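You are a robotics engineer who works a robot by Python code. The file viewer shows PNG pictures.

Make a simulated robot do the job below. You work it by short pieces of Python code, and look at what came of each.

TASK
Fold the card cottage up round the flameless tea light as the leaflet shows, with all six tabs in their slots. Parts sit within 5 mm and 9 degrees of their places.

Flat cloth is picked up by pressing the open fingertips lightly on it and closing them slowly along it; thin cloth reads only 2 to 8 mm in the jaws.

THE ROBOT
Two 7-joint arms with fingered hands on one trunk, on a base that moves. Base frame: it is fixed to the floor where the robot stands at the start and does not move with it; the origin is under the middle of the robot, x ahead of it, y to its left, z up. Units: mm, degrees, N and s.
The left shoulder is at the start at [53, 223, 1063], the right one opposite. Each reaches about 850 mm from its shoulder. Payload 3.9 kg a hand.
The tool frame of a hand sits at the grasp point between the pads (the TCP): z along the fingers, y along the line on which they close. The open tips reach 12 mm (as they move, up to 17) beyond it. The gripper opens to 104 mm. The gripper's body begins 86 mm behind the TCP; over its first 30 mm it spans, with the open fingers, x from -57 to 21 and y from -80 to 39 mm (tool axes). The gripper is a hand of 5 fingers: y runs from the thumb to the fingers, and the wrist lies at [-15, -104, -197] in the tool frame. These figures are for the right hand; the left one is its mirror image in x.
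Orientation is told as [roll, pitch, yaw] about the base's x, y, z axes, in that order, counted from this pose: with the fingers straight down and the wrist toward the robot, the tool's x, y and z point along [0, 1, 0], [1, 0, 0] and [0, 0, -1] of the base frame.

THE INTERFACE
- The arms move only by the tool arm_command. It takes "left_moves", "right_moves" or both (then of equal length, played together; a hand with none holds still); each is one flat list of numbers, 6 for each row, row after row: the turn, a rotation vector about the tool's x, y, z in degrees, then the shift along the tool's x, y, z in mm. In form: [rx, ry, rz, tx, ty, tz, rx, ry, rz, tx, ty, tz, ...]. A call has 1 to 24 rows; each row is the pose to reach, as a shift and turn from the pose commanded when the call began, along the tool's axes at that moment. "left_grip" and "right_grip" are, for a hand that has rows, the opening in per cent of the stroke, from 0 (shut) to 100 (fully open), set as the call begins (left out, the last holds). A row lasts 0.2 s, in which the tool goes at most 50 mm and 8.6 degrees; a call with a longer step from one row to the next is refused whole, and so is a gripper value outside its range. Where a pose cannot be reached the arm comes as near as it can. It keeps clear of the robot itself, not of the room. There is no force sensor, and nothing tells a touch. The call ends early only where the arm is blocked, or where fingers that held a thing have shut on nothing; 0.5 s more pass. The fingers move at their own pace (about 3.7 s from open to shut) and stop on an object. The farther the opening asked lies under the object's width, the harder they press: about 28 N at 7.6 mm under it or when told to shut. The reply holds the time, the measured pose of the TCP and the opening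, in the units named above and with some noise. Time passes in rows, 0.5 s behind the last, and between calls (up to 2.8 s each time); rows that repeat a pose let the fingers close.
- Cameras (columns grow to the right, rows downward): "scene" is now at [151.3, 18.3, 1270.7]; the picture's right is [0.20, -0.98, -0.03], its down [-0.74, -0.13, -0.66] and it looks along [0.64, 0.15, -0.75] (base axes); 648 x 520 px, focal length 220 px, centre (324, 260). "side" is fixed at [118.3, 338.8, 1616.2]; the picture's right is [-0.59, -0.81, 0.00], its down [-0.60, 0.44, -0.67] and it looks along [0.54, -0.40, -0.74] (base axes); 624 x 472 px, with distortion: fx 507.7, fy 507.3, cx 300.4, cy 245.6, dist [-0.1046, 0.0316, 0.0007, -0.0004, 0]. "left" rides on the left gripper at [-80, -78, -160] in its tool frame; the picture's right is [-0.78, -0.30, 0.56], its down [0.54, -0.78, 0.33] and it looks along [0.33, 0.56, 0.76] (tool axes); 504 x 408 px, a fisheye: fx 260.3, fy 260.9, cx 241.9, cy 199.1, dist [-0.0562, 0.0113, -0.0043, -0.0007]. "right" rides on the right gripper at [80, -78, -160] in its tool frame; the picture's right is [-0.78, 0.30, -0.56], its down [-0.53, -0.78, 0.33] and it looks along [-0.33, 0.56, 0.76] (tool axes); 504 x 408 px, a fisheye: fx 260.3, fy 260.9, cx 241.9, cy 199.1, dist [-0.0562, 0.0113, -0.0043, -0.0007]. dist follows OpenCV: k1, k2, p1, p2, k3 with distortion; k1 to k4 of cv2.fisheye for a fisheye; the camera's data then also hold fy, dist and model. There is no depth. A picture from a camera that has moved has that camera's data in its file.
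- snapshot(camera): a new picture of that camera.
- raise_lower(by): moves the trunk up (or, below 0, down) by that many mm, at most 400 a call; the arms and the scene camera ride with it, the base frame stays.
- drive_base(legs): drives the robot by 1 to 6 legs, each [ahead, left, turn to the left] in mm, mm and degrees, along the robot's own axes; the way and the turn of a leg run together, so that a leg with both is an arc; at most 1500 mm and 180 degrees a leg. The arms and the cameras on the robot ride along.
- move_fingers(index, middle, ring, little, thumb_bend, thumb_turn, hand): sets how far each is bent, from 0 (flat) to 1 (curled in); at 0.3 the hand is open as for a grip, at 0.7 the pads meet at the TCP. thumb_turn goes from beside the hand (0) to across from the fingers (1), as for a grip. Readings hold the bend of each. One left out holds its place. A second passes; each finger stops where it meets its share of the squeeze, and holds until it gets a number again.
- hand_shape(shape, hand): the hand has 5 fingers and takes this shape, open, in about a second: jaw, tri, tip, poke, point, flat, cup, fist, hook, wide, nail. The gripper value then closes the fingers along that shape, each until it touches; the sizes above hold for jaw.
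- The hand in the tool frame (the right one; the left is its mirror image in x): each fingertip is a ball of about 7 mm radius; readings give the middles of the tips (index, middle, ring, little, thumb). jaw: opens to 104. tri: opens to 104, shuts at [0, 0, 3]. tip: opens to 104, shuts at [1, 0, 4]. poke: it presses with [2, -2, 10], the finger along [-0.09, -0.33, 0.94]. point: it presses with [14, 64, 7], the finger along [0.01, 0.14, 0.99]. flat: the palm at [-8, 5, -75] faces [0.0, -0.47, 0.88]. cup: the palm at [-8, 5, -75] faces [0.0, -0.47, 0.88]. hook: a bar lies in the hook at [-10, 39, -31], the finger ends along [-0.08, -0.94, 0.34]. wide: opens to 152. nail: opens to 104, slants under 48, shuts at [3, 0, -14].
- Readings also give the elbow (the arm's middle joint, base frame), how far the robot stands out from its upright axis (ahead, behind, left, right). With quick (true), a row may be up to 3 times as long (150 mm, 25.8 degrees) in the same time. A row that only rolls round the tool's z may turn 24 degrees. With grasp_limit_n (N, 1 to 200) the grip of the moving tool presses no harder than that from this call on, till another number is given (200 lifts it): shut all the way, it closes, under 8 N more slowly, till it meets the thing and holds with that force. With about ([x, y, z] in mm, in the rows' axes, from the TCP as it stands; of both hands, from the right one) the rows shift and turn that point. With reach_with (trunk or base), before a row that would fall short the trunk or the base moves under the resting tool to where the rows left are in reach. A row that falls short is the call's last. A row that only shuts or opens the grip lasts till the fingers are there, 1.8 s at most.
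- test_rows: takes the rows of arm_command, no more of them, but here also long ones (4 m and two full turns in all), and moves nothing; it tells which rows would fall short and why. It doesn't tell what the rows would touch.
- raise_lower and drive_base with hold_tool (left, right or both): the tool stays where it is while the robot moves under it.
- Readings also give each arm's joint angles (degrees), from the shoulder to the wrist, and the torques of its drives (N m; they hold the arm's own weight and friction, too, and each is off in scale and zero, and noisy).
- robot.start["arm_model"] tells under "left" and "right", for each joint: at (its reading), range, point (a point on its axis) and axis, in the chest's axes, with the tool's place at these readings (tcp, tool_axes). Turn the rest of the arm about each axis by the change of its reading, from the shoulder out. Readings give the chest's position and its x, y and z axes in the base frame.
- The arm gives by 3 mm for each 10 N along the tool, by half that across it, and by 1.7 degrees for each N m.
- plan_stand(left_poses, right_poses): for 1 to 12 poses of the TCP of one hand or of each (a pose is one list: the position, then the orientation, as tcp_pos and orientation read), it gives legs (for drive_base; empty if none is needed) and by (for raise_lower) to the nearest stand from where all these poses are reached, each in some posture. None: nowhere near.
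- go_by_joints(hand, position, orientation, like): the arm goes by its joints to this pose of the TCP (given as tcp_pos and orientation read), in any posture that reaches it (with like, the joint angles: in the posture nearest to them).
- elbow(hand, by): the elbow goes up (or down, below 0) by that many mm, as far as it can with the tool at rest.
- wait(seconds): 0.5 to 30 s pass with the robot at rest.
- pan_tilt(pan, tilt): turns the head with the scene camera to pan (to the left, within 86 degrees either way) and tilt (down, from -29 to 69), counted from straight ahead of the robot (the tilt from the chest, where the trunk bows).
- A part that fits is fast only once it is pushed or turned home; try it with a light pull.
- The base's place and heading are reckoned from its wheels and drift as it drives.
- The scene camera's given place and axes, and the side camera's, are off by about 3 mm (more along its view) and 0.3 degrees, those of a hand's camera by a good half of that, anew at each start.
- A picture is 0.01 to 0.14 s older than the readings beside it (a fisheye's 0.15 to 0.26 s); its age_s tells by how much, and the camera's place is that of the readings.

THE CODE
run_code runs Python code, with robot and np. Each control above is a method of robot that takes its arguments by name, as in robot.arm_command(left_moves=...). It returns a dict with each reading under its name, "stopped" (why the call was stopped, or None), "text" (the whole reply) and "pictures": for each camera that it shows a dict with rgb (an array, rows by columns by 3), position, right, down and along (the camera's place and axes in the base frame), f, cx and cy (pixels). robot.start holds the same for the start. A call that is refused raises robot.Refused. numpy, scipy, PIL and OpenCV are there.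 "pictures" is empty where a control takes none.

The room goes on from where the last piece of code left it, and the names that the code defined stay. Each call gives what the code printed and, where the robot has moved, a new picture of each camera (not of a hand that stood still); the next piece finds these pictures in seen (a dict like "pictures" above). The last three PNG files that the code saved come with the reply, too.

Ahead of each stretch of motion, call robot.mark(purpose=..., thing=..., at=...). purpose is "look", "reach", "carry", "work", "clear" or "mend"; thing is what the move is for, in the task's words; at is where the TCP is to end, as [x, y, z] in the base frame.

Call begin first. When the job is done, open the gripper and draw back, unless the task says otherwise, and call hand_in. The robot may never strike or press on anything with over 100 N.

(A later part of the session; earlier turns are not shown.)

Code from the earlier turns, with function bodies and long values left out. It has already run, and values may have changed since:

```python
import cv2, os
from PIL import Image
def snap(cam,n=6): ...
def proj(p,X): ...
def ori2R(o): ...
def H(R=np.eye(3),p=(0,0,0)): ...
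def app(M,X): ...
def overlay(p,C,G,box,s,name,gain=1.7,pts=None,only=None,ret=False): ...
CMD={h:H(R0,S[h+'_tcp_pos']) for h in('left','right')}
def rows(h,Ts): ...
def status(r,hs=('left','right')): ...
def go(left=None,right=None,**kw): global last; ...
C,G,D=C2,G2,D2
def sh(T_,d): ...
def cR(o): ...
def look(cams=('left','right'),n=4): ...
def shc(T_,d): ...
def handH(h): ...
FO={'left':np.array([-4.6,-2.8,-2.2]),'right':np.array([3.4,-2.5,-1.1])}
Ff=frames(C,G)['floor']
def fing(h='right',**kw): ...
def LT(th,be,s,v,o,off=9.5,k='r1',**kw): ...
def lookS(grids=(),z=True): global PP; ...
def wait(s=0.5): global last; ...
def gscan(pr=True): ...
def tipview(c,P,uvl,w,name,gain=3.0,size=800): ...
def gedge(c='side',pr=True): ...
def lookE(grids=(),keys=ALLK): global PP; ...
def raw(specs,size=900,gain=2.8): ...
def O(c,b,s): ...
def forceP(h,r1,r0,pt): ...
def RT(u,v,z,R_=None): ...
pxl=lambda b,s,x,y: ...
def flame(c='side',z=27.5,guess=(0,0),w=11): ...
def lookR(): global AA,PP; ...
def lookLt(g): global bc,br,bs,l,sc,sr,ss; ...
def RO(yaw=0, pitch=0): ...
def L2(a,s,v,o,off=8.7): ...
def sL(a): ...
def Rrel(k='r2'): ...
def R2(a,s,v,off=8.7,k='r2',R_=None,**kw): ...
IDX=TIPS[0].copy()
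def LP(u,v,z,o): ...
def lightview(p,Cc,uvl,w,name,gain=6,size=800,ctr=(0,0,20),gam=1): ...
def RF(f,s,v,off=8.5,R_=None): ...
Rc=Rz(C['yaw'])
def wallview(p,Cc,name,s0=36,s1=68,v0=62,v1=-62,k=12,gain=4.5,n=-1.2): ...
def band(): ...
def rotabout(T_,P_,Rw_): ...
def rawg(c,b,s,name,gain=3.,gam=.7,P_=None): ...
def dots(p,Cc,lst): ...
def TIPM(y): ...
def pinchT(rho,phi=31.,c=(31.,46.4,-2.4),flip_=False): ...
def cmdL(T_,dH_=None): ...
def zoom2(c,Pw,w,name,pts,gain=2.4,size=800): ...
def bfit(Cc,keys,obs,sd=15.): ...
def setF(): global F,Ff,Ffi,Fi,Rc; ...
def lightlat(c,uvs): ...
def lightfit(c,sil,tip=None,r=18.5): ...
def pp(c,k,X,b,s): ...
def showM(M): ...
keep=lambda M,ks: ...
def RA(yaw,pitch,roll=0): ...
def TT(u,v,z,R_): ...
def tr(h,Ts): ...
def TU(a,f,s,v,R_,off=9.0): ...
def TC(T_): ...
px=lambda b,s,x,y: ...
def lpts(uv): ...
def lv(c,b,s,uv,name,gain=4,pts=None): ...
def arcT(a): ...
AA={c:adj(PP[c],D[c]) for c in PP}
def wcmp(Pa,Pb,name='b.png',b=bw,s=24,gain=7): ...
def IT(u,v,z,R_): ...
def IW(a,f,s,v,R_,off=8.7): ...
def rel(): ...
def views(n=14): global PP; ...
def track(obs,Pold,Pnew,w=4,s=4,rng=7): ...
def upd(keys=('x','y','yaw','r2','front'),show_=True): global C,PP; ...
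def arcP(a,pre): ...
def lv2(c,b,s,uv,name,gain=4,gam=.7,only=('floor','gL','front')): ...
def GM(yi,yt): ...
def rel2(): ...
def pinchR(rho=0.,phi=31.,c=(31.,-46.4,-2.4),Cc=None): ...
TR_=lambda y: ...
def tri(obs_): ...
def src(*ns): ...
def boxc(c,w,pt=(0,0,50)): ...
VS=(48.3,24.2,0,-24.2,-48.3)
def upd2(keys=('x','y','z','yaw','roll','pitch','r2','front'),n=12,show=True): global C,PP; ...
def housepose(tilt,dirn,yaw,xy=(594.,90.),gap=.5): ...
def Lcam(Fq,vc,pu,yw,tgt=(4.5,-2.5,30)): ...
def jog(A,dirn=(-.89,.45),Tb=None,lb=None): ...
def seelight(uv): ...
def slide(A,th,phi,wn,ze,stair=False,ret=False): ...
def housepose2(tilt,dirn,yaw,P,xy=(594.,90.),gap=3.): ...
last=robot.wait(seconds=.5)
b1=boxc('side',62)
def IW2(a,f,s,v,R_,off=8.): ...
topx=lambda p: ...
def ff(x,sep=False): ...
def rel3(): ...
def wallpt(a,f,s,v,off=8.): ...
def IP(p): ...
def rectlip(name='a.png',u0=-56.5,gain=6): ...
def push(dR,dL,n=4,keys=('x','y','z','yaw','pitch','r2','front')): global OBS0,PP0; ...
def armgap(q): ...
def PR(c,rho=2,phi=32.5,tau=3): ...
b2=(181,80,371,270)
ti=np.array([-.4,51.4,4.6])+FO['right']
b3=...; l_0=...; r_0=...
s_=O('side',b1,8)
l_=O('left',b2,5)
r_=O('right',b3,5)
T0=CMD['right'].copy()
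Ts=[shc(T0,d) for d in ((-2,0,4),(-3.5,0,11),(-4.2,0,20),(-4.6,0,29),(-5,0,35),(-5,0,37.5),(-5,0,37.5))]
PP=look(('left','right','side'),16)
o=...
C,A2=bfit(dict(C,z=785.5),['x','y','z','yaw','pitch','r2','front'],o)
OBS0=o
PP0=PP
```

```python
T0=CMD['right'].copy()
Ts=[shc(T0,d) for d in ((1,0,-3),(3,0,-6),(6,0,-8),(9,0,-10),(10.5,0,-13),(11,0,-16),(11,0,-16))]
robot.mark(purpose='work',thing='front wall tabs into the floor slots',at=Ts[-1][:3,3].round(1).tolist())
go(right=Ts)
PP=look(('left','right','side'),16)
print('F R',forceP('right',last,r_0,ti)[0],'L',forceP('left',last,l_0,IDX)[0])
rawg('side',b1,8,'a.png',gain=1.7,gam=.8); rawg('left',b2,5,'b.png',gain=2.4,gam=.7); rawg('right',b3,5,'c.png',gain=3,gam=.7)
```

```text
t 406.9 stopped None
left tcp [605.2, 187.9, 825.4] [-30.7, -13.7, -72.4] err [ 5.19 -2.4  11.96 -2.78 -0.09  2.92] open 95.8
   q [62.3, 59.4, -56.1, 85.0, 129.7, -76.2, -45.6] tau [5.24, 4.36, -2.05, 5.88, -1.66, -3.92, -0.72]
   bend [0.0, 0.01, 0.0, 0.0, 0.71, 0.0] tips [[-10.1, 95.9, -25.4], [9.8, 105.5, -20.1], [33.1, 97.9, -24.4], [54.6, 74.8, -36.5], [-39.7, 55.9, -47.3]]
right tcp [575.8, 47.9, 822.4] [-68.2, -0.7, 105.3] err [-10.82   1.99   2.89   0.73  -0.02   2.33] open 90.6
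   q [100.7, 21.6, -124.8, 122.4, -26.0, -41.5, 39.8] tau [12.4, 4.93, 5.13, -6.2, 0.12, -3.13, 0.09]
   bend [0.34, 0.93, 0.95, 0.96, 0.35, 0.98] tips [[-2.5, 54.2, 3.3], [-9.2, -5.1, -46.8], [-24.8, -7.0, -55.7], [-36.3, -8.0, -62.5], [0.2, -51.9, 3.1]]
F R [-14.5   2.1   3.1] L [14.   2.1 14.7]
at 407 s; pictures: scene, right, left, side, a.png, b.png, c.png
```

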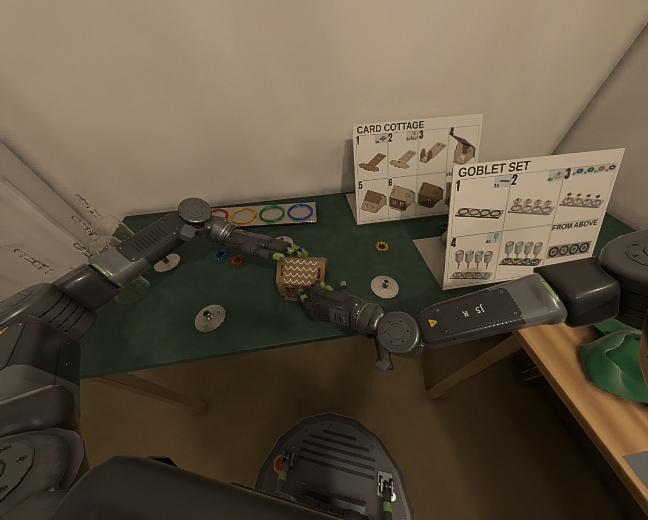

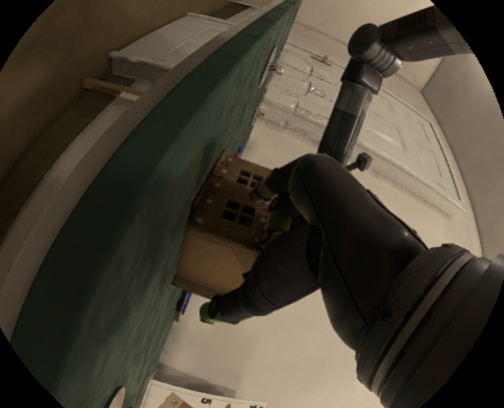

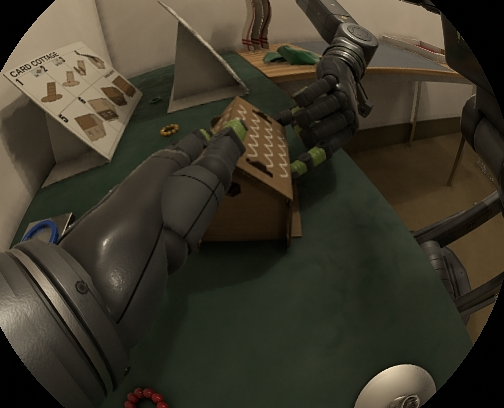

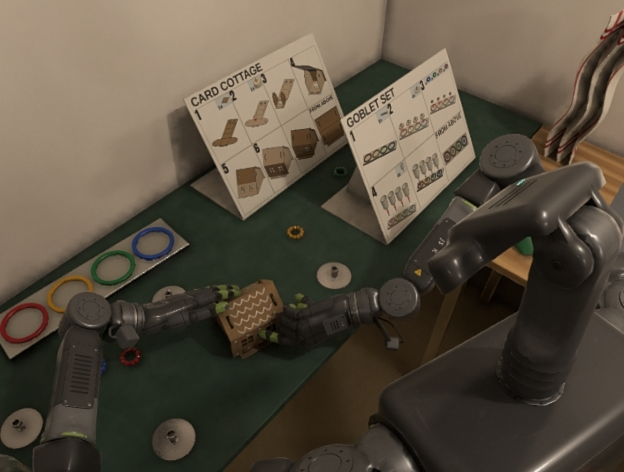

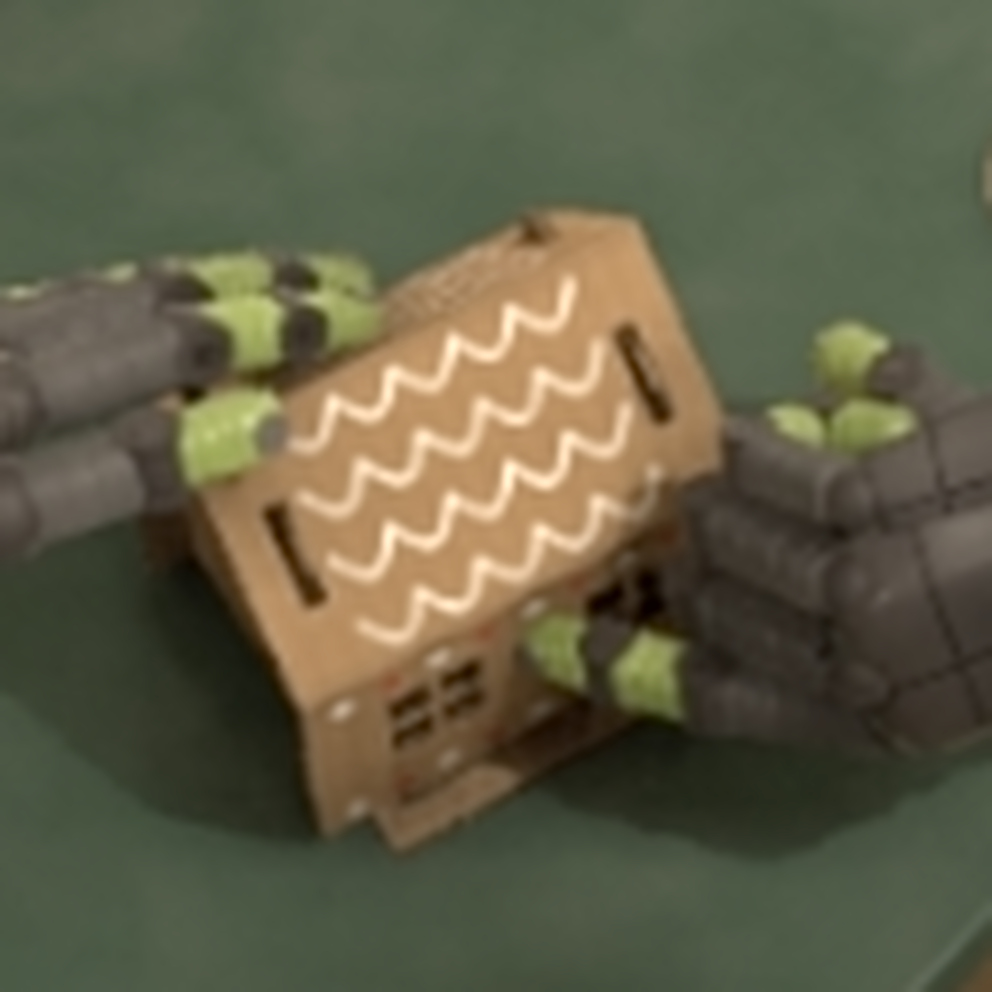

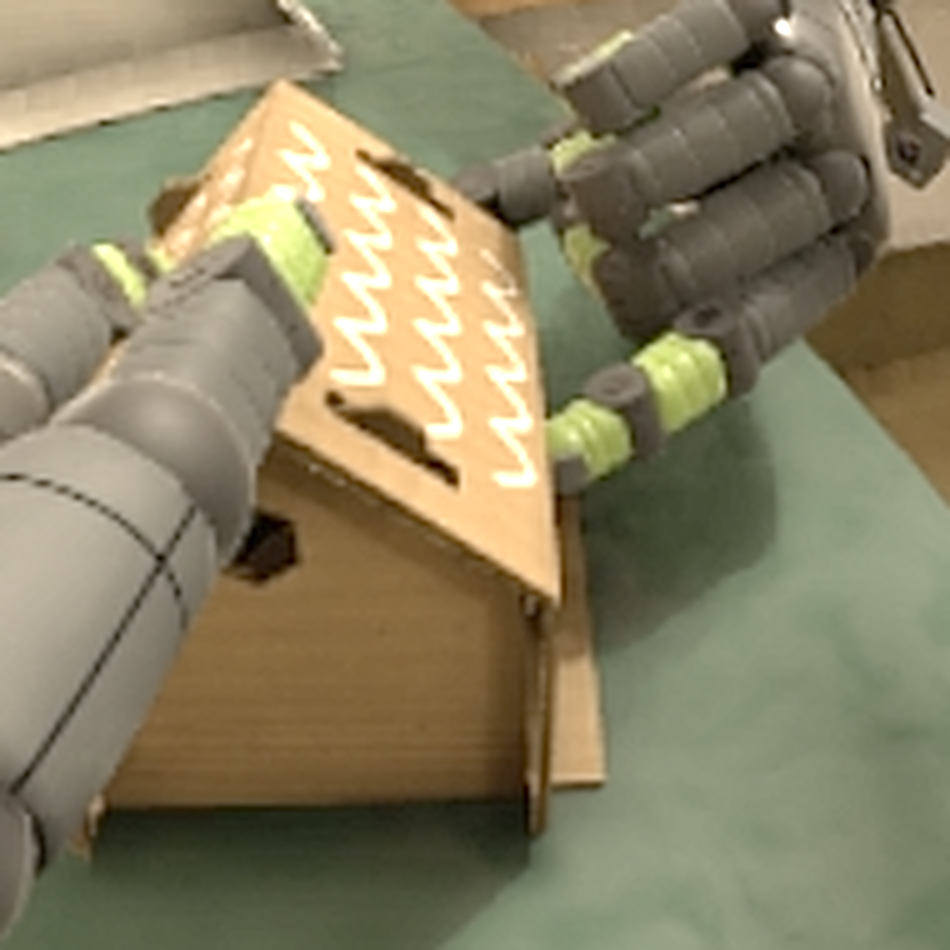

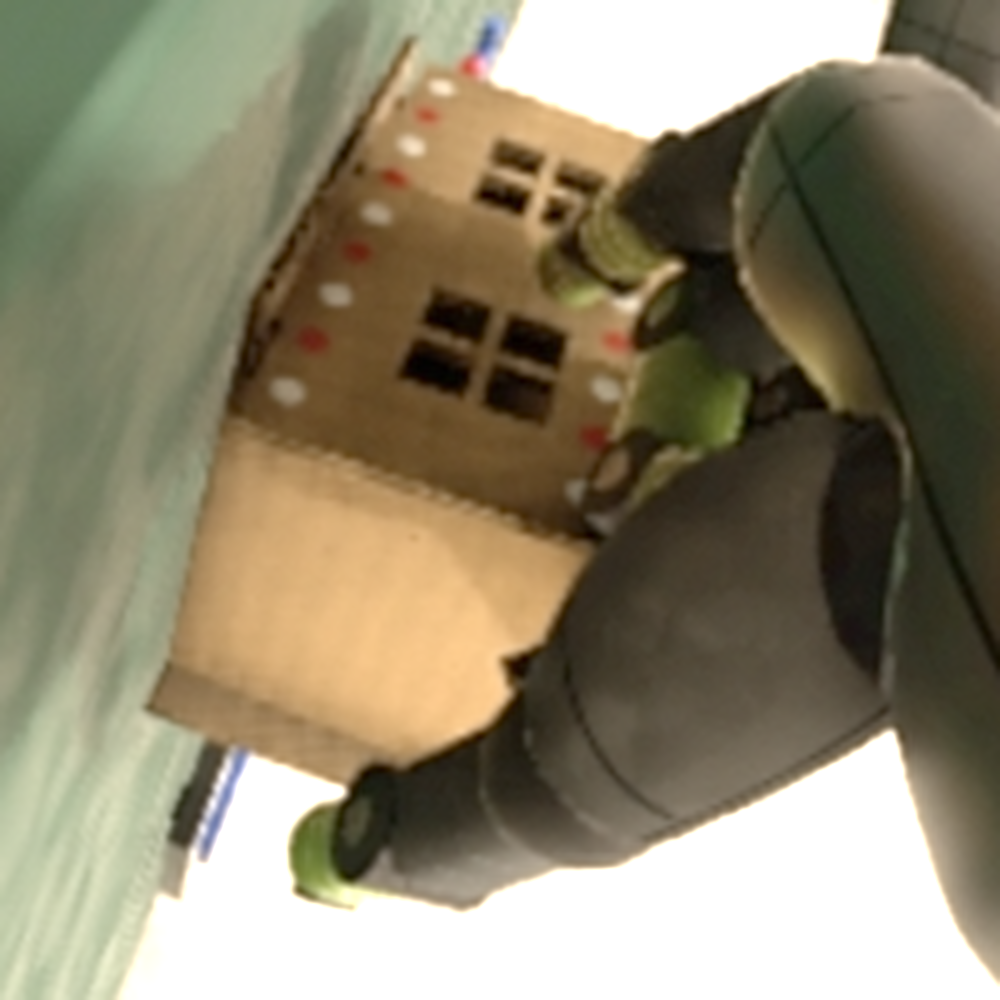

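```python
o=[s_('front',[6.7,48.3,-1.2],343,710),s_('front',[6.7,24.2,-1.2],440,657),s_('front',[6.7,0,-1.2],534,607),s_('front',[52.8,48.3,-1.2],355,808),s_('front',[52.8,24.2,-1.2],447,758),s_('front',[52.8,0,-1.2],540,709),
s_('r2',[0,-57.5,-1.2],634,219),s_('floor',[-56.5,44.2,1.2],396,851)]
o+=[r_('front',[52.8,v,-1.2],*p) for v,p in zip(VS,[(441,87),(410,146),(376,213),(336,294),(287,392)])]
o+=[r_('front',[6.7,-24.2,-1.2],605,389)]+[r_('back',[0,-57.5,0],147,708),r_('floor',[-56.5,44.2,0],414,38)]
o+=[l_('gL',[66.3,0,-1.2],260,546),l_('front',[58.6,57.5,0],537,832),l_('back',[0,57.5,0],86,858),l_('r2',[62.3,57.5,0],553,603),l_('floor',[-56.5,44.2,1.2],606,781),l_('r2',[0,-57.5,-1.2],283,80)]
C,A2=bfit(dict(C,z=785.5),['x','y','z','yaw','pitch','r2','front'],o); setF(); AA.update(A2); OBS0=o; PP0=PP
rel3(); rectlip(u0=-45); overlay(AA['left'],C,G,b2,5,'b.png',2.4); overlay(AA['right'],C,G,b3,5,'c.png',3)
```

```text
{'x': 613.6, 'y': 100.7, 'z': 785.6, 'yaw': -2.8, 'pitch': -0.4, 'r2': 87.9, 'front': 49.6} [-0.2 -0.3 -0.4 -0.  -0.4 -0.1  0.2 -0.1  0.1 -0.1 -0.2 -0.2  0.1  0.5  0.5  0.4  0.1  0.3  0.3  0.   0.1  0.3 -0.2  0.3  0.  -0.1 -0.2  0.2  0.6 -0.3 -0.7
 -0.9 -0.6 -0.   0.6  0.5  0.3 -0.6 -0.1 -0.3 -0.1  0.1  0.1  0.4]
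R idx on wall [19.5 -1.4 -7.1] floor [-52.   -1.4  42.2] cmd [-35.3  -8.4  30.1] | L [[41.4, 5.9, -6.9], [20.2, -1.2, -11.0], [78.8, 45.1, -2.8]]
tab tip [-42.   -0.    0.5] F R [-14.6   1.    3.1] L [13.8  3.2 14.7]
at 407 s; pictures: a.png, b.png, c.png
```

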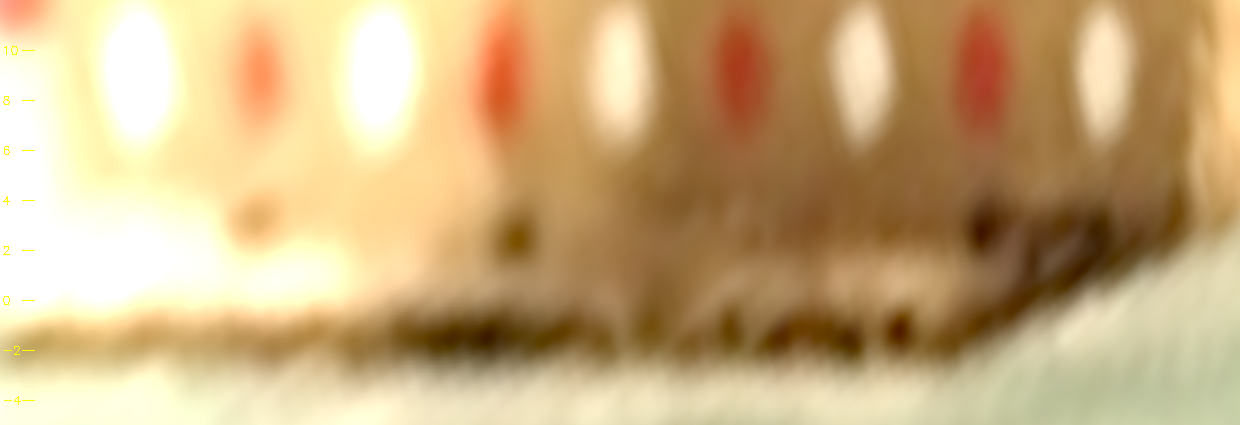

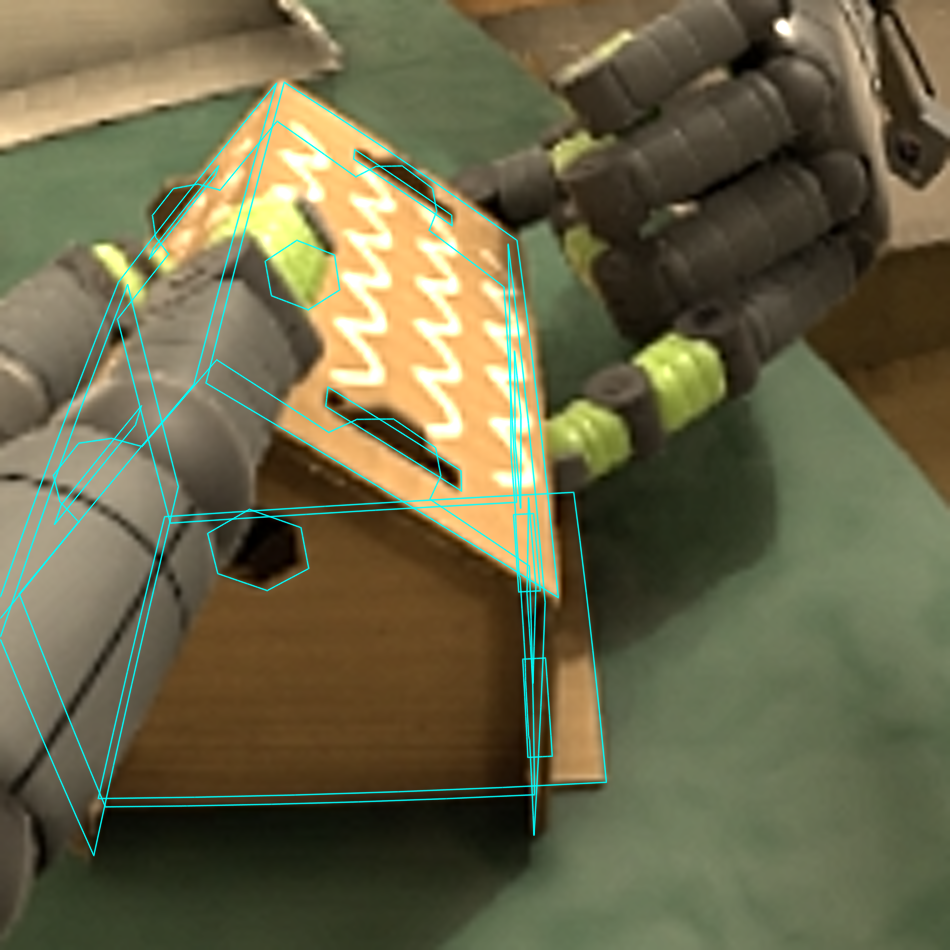

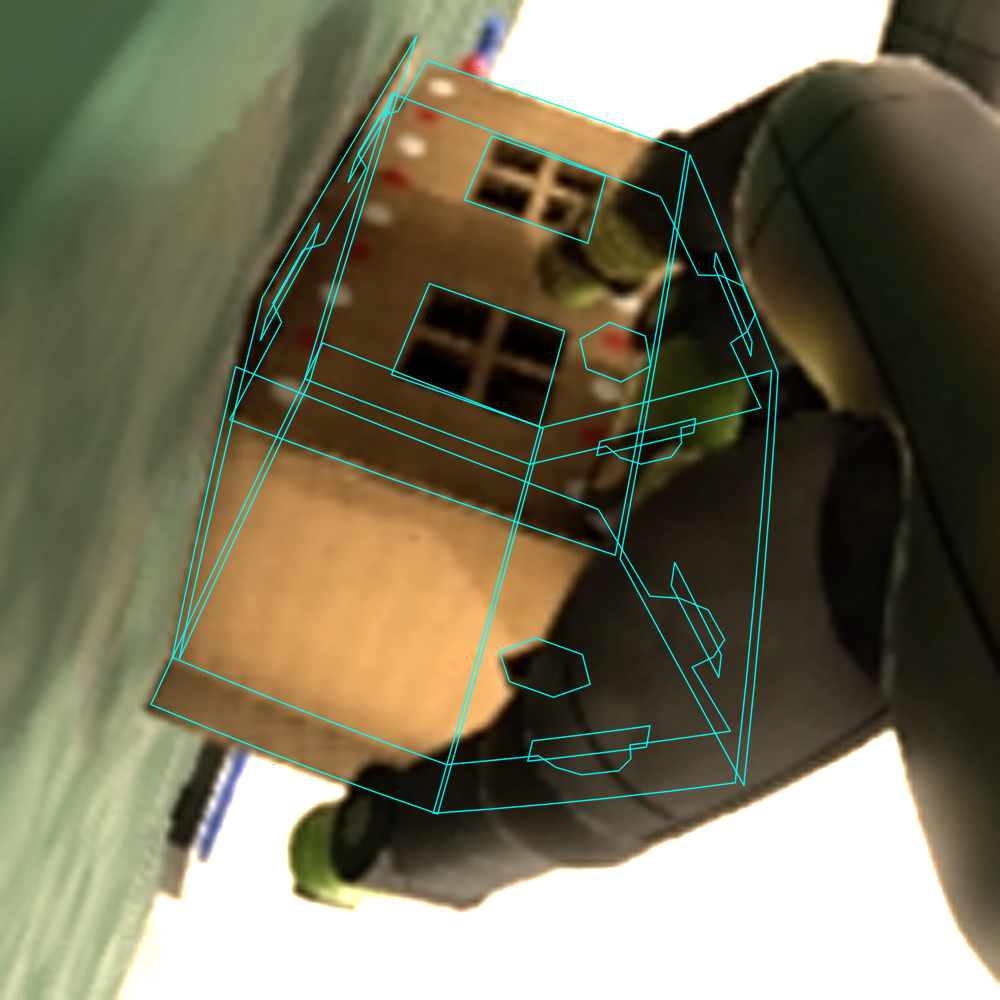

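```python
PP['side']=snap('side',60); PP['scene']=snap('scene',60); PP['left']=snap('left',60); PP['right']=snap('right',60)
def rectfloor(c,name=None,z=1.2,gain=2.2):
    vs=np.arange(60,-60,-.1); us=np.arange(-30,-62,-.1); V,U=np.meshgrid(vs,us)
    uv=proj(AA[c],app(Ff,np.c_[U.ravel(),V.ravel(),np.full(V.size,z)])).reshape(V.shape+(2,)).astype(np.float32)
    im=cv2.remap(PP[c]['rgb'].astype(np.float32),uv[...,0],uv[...,1],cv2.INTER_CUBIC)
    if name: Image.fromarray((255*np.clip(im*gain/255,0,1)**.8).astype(np.uint8)).save(name)
    return vs,us,im
vs,us,im=rectfloor('side','a.png')
for lo,hi in((22,32),(38.5,42)):
    p=im[:,(vs>lo)&(vs<hi),0].mean(1); print(lo,hi,[(round(u,1),int(x)) for u,x in zip(us[50:300:7],p[50:300:7])])
rawg('left',(270,160,320,250),12,'b.png',gain=2.6,gam=.7); rawg('right',(180,140,240,235),12,'c.png',gain=4,gam=.7)
```

```text
22 32 [(np.float64(-35.0), 52), (np.float64(-35.7), 52), (np.float64(-36.4), 51), (np.float64(-37.1), 50), (np.float64(-37.8), 50), (np.float64(-38.5), 50), (np.float64(-39.2), 52), (np.float64(-39.9), 53), (np.float64(-40.6), 53), (np.float64(-41.3), 52), (np.float64(-42.0), 50), (np.float64(-42.7), 46), (np.float64(-43.4), 43), (np.float64(-44.1), 40), (np.float64(-44.8), 38), (np.float64(-45.5), 39), (np.float64(-46.2), 42), (np.float64(-46.9), 47), (np.float64(-47.6), 51), (np.float64(-48.3), 54), (np.float64(-49.0), 55), (np.float64(-49.7), 56), (np.float64(-50.4), 56), (np.float64(-51.1), 57), (np.float64(-51.8), 58), (np.float64(-52.5), 59), (np.float64(-53.2), 59), (np.float64(-53.9), 57), (np.float64(-54.6), 52), (np.float64(-55.3), 46), (np.float64(-56.0), 39), (np.float64(-56.7), 33), (np.float64(-57.4), 29), (np.float64(-58.1), 27), (np.float64(-58.8), 26), (np.float64(-59.5), 25)]
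38.5 42 [(np.float64(-35.0), 54), (np.float64(-35.7), 53), (np.float64(-36.4), 53), (np.float64(-37.1), 52), (np.float64(-37.8), 51), (np.float64(-38.5), 51), (np.float64(-39.2), 50), (np.float64(-39.9), 49), (np.float64(-40.6), 49), (np.float64(-41.3), 49), (np.float64(-42.0), 48), (np.float64(-42.7), 48), (np.float64(-43.4), 48), (np.float64(-44.1), 49), (np.float64(-44.8), 49), (np.float64(-45.5), 49), (np.float64(-46.2), 50), (np.float64(-46.9), 50), (np.float64(-47.6), 51), (np.float64(-48.3), 51), (np.float64(-49.0), 52), (np.float64(-49.7), 52), (np.float64(-50.4), 53), (np.float64(-51.1), 55), (np.float64(-51.8), 57), (np.float64(-52.5), 58), (np.float64(-53.2), 58), (np.float64(-53.9), 57), (np.float64(-54.6), 53), (np.float64(-55.3), 47), (np.float64(-56.0), 40), (np.float64(-56.7), 34), (np.float64(-57.4), 30), (np.float64(-58.1), 29), (np.float64(-58.8), 29), (np.float64(-59.5), 29)]
at 407 s; pictures: a.png, b.png, c.png
```

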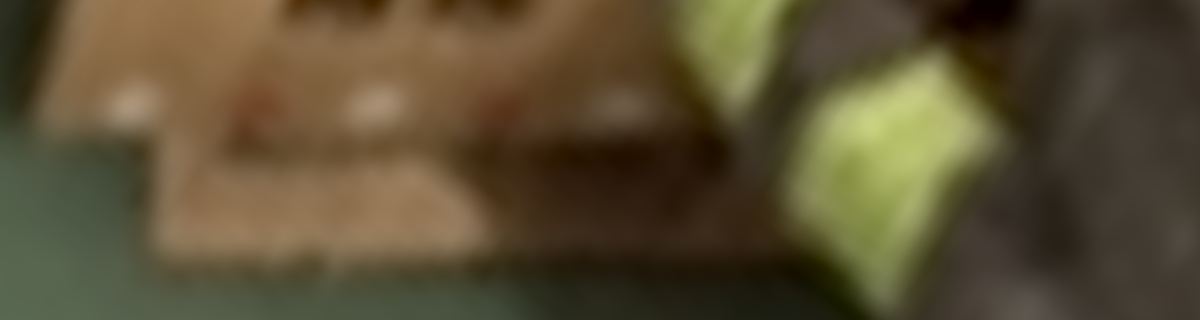

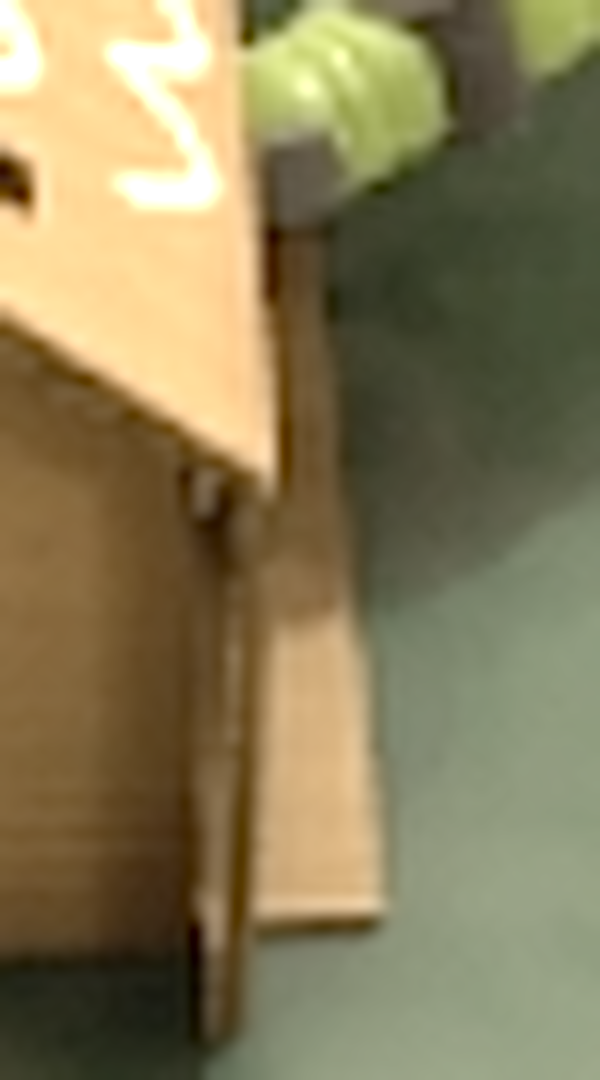

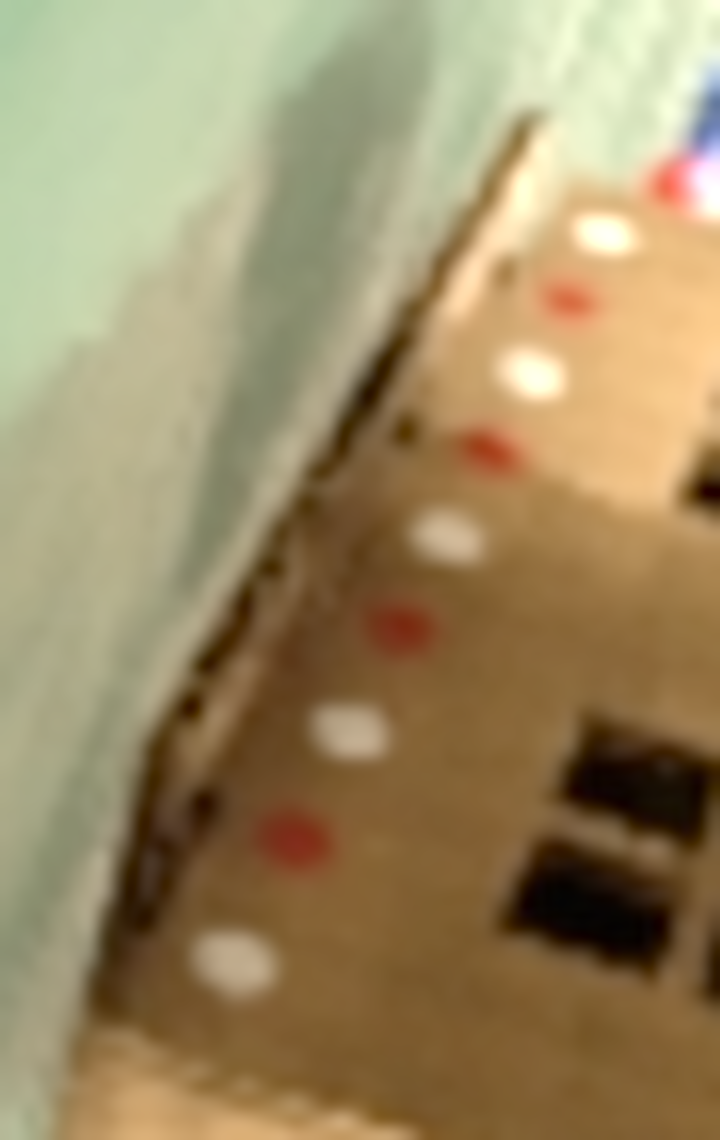

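```python
print(ti,IDX,FO)
print(robot.start['arm_model']['right']['range'])
TL=LT(90,44.8,30,8,(-30,-11,-79),off=16); print(TL.round(2),handH('left').round(2),CMD['left'].round(2),sep='\n')
```

```text
[ 3.  48.9  3.5] [-12.3  95.  -23.5] {'left': array([-4.6, -2.8, -2.2]), 'right': array([ 3.4, -2.5, -1.1])}
[[-66.0, 170.0], [-23.0, 147.0], [-147.0, 147.0], [2.0, 144.0], [-164.0, 164.0], [-115.0, 115.0], [-172.0, 172.0]]
[[  0.87   0.14  -0.47 639.23]
 [  0.03  -0.97  -0.24 196.37]
 [ -0.49   0.19  -0.85 826.99]
 [  0.     0.     0.     1.  ]]
[[  0.86   0.29  -0.43 606.74]
 [  0.14  -0.93  -0.35 184.4 ]
 [ -0.5    0.24  -0.83 827.44]
 [  0.     0.     0.     1.  ]]
[[  0.86   0.25  -0.44 600.01]
 [  0.12  -0.95  -0.29 190.3 ]
 [ -0.49   0.19  -0.85 813.44]
 [  0.     0.     0.     1.  ]]
at 407 s; pictures: none, as the robot has not moved
```

```python
def measT(h): return H(ori2R(last[h+'_orientation']),last[h+'_tcp_pos'])
print([k for k in last if k.startswith('right')])
MR,ML=measT('right'),measT('left'); print((MR-CMD['right']).round(2))
# zero-load poses: fingertip where it now is, commanded orientation
pR=app(MR,last['right_fingertips'][0]); pL=app(ML,last['left_fingertips'][0])
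ZR=sh(CMD['right'],pR-app(CMD['right'],ti)); ZL=sh(CMD['left'],pL-app(CMD['left'],IDX))
print(Rc.T@(ZR-CMD['right'])[:3,3],Rc.T@(ZL-CMD['left'])[:3,3], Rc.T@(app(ML,last['left_fingertips'][4])-app(CMD['left'],last['left_fingertips'][4])))
```

```text
['right_tcp_pos', 'right_orientation', 'right_opening', 'right_shape', 'right_bend', 'right_fingertips', 'right_joint angles', 'right_joint torques', 'right_elbow', "right joints allow a turn about the tool's z of"]
[[  0.    -0.04  -0.01 -10.82]
 [ -0.    -0.01   0.04   1.99]
 [ -0.     0.01   0.     2.89]
 [  0.     0.     0.     0.  ]]
[-12.69   6.57   8.74] [12.25  1.88 16.76] [ 7.2   1.5  14.04]
at 407 s; pictures: none, as the robot has not moved
```

```python
R0,L0=CMD['right'].copy(),CMD['left'].copy()
dR=np.array([-12.7,6.0,8.0]); dL=np.array([12.25,1.9,16.8]); nL=np.array([.707,0,.707])
al=(.07,.2,.38,.56,.73,.87)
Rs=[shc(R0,dR*a) for a in al]+[shc(R0,dR*.96),shc(R0,dR+[-1,0,0]),shc(R0,dR+[-3,0,1]),shc(R0,dR+[-3.5,0,1.5])]
Ls=[shc(L0,dL*a*1.06) for a in al]+[shc(L0,dL+1.5*nL),shc(L0,dL+4*nL),shc(L0,dL+6*nL),shc(L0,dL+6.5*nL)]
robot.mark(purpose='reach',thing='roof 2 of the cottage',at=Rs[-1][:3,3].round(1).tolist())
go(left=Ls,right=Rs)
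PP=look(('left','right','side'),24)
print('F R',forceP('right',last,r_0,ti)[0],'L',forceP('left',last,l_0,IDX)[0])
rawg('side',b1,8,'a.png',gain=1.7,gam=.8); rawg('left',b2,5,'b.png',gain=2.4,gam=.7); rawg('right',b3,5,'c.png',gain=3,gam=.7)
```

```text
t 409.4 stopped None
Traceback (most recent call last):
  File "code6", line 65, in go
    status(r)
    ~~~~~~^^^
  File "code6", line 54, in status
    print(h,'tcp',r[h+'_tcp_pos'],r[h+'_orientation'],'err',perr(meas(h,r),CMD[h]),'open',r[h+'_opening'])
                                                                 ~~~~^^^^^
  File "code6", line 23, in meas
    r=r or last; return H(ori2R(r[h+'_orientation']),r[h+'_tcp_pos'])
                          ~~~~~^^^^^^^^^^^^^^^^^^^^^
  File "code5", line 4, in ori2R
    def ori2R(o): return Rot.from_euler('xyz',o,degrees=True).as_matrix()@R0
                         ~~~~~~~~~~~~~~~~~~~~~~~~~~~~~~~~~~~~~~~~~~~~~~~~^~~
ValueError: matmul: Input operand 1 has a mismatch in its core dimension 0, with gufunc signature (n?,k),(k,m?)->(n?,m?) (size 4 is different from 3)
at 410 s; pictures: scene, right, left, side
```

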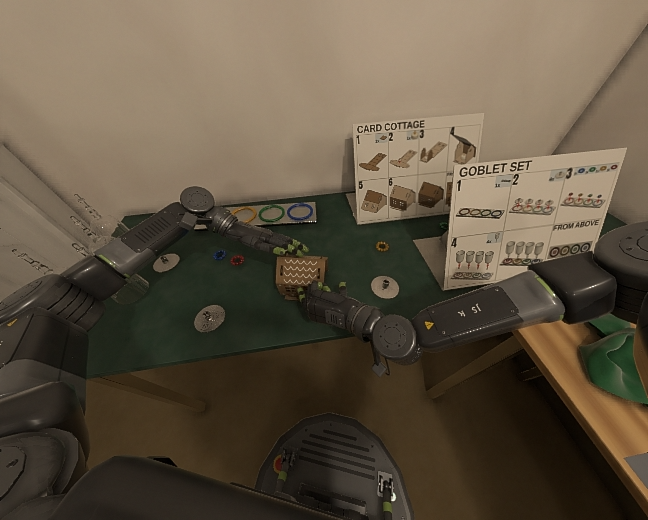

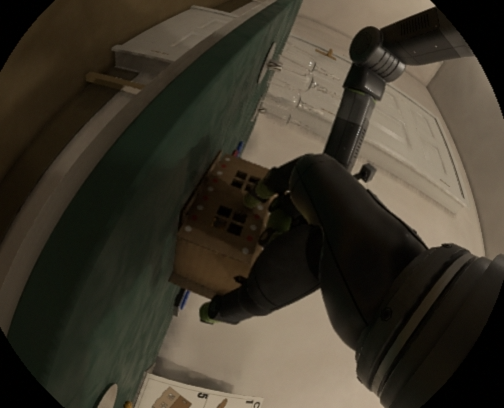

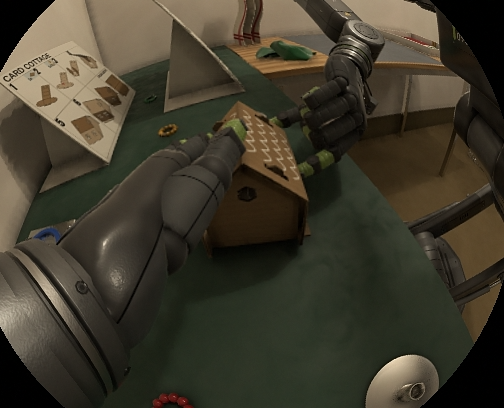

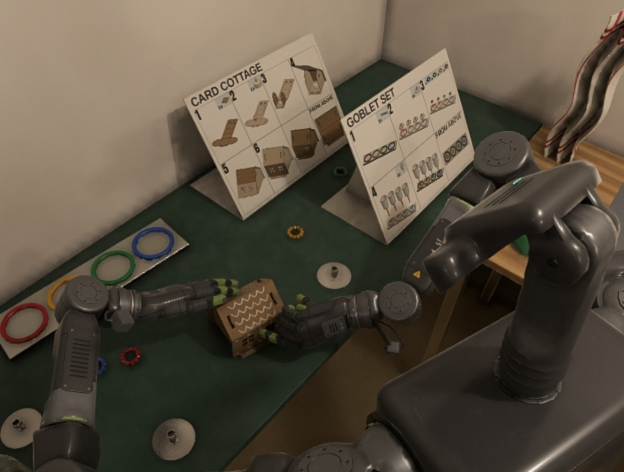

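```python
R0=np.array([[0,1,0],[1,0,0],[0,0,-1]],float)
import types
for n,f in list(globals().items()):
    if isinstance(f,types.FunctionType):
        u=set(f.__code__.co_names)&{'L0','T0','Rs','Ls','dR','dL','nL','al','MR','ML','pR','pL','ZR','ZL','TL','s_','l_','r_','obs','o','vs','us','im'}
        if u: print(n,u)
status(last)
PP=look(('left','right','side'),24)
print('F R',forceP('right',last,r_0,ti)[0],'L',forceP('left',last,l_0,IDX)[0])
rawg('side',b1,8,'a.png',gain=1.7,gam=.8); rawg('left',b2,5,'b.png',gain=2.4,gam=.7); rawg('right',b3,5,'c.png',gain=3,gam=.7)
```

```text
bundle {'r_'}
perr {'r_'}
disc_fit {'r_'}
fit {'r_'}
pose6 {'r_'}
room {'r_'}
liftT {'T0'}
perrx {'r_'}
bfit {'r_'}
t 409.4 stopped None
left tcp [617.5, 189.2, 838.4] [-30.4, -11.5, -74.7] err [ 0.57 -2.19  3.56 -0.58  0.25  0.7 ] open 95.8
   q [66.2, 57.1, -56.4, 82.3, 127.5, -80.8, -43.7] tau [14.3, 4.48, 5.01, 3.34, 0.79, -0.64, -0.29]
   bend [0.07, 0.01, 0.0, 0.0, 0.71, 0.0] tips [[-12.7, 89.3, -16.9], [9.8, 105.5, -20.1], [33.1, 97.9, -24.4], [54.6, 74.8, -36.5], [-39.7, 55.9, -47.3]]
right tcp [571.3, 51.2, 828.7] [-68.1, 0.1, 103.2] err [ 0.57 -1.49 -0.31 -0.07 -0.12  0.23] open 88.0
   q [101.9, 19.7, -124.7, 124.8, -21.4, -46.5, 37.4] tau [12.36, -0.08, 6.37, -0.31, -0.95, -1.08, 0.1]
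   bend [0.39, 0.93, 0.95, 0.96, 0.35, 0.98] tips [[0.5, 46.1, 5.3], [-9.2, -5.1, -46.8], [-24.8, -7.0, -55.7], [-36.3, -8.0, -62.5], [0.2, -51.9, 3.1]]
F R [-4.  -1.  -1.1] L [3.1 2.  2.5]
at 410 s; pictures: a.png, b.png, c.png
```

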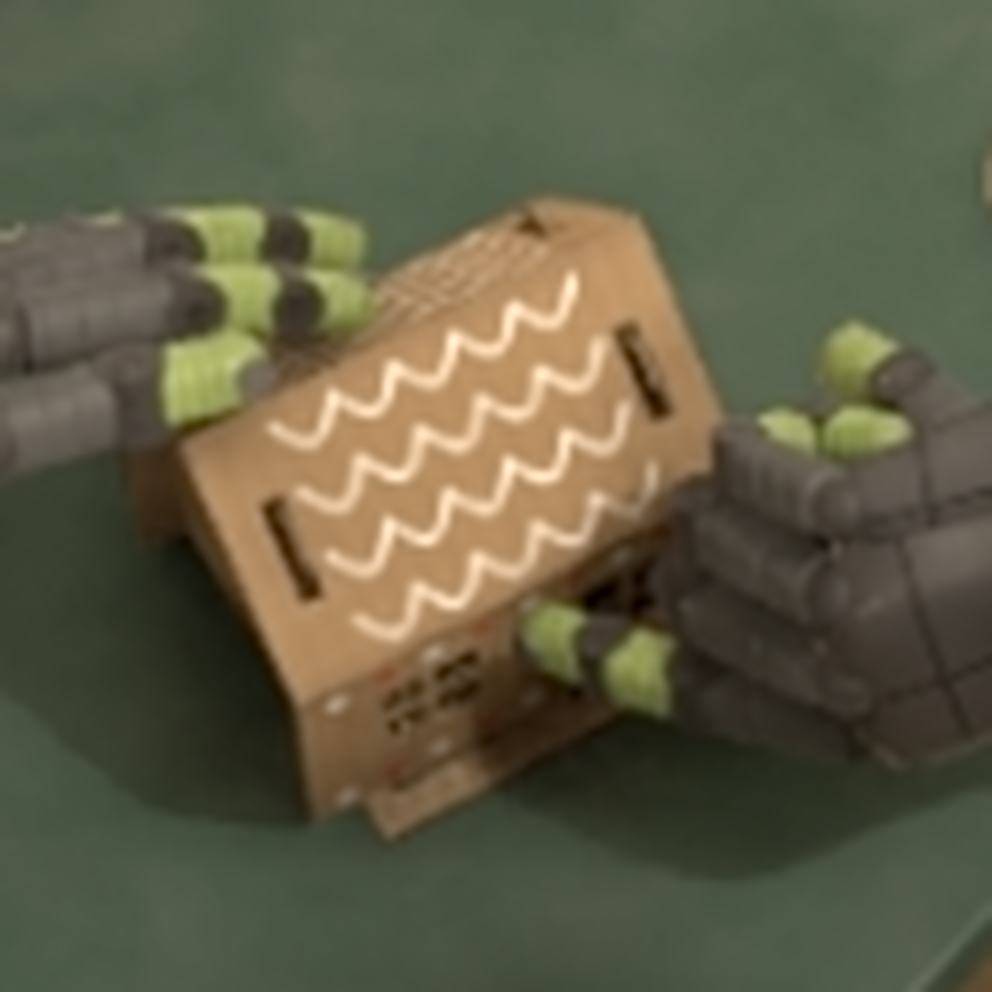

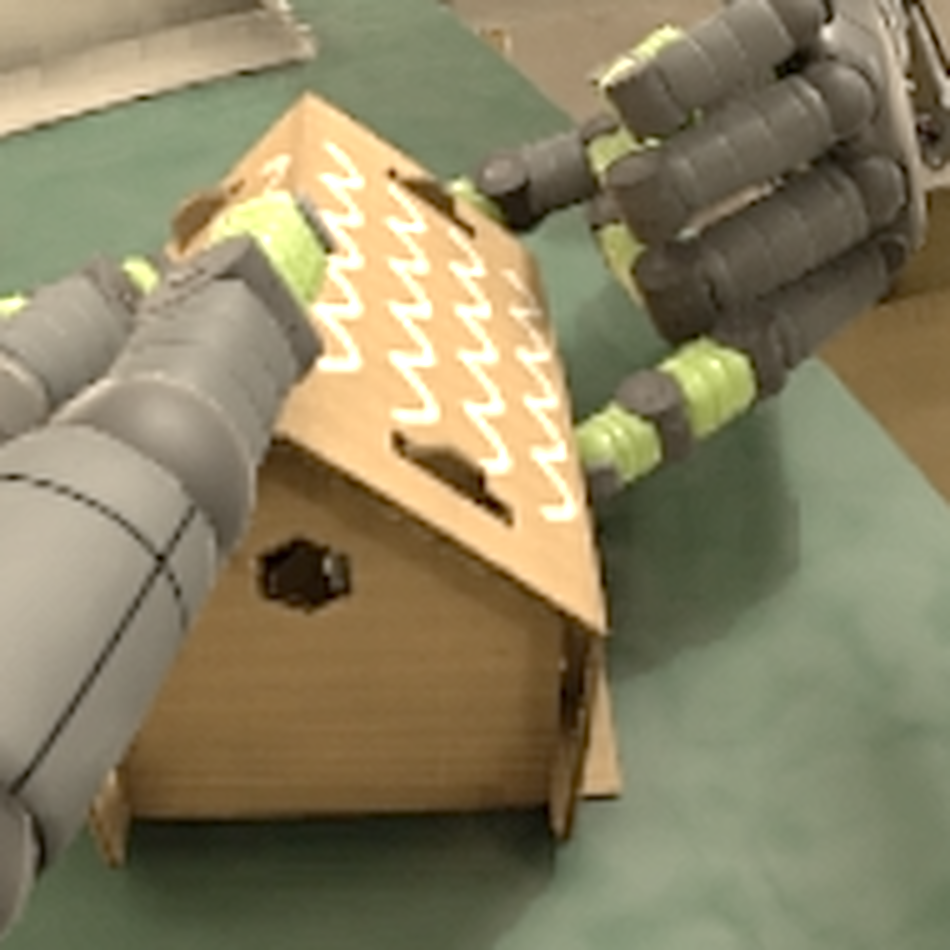

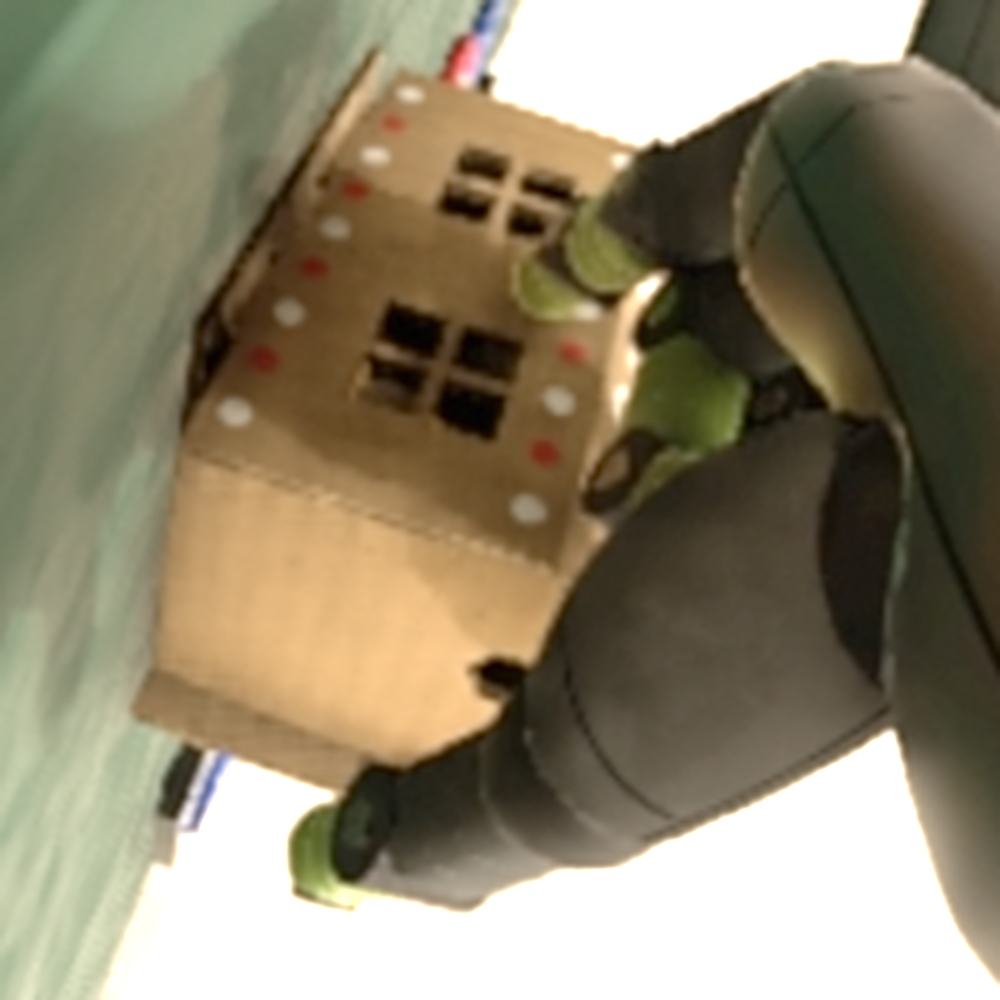

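```python
o=[s_('front',[6.7,48.3,-1.2],338,702),s_('front',[6.7,24.2,-1.2],433,652),s_('front',[52.8,48.3,-1.2],347,795),s_('front',[52.8,24.2,-1.2],440,745),s_('front',[52.8,0,-1.2],531,698),
s_('r2',[0,-57.5,-1.2],637,216),s_('r2',[0,57.5,-1.2],183,445),s_('floor',[-56.5,44.2,1.2],387,839)]
o+=[r_('front',[52.8,v,-1.2],*p) for v,p in zip(VS,[(409,93),(375,155),(335,227),(289,312),(234,411)])]
o+=[r_('front',[6.7,-24.2,-1.2],559,401),r_('front',[6.7,-48.3,-1.2],528,509)]+[r_('back',[0,-57.5,0],133,716),r_('floor',[-56.5,44.2,0],377,48)]
o+=[l_('gL',[66.3,0,-1.2],305,574),l_('front',[58.6,57.5,0],562,838),l_('back',[0,57.5,0],115,866),l_('r2',[62.3,57.5,0],602,633),l_('floor',[-56.5,44.2,1.2],622,795),l_('r2',[0,-57.5,-1.2],309,91)]
C,A2=bfit(dict(C,z=785.5),['x','y','z','yaw','pitch','roll','r2','front'],o); setF(); AA.update(A2); OBS0=o; PP0=PP
rel3(); rectlip(u0=-45); overlay(AA['left'],C,G,b2,5,'b.png',2.4)
bw=(230,183,254,207); lv2('left',bw,27,(-2.7,-.5),'c.png')
```

```text
{'x': 617.9, 'y': 100.2, 'z': 787.8, 'yaw': -3.4, 'pitch': -3.0, 'roll': 0.1, 'r2': 87.4, 'front': 49.9} [-0.2 -0.2 -0.1 -0.2  0.1 -0.1 -0.   0.  -0.1 -0.1  0.2  0.5 -0.3  0.1  0.3  0.1  0.4  0.3  0.2  0.1  0.2  0.1  0.  -0.   0.3 -0.  -0.1  0.1 -0.1  0.2  0.1
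 -0.3 -0.8 -0.8  0.4  0.   0.4  0.9 -0.1 -0.3 -0.4 -0.2 -0.4 -0.8  0.2  0.2]
R idx on wall [16.8 -5.8 -6.8] floor [-52.2  -5.8  45.3] cmd [-54.   -2.6  40. ] | L [[39.8, 6.6, -3.9], [17.5, -3.6, -17.1], [76.5, 42.8, -14.4]]
tab tip [-42.6   0.    0.9] F R [-4.  -1.  -1.1] L [3.  2.  2.5]
at 410 s; pictures: a.png, b.png, c.png
```

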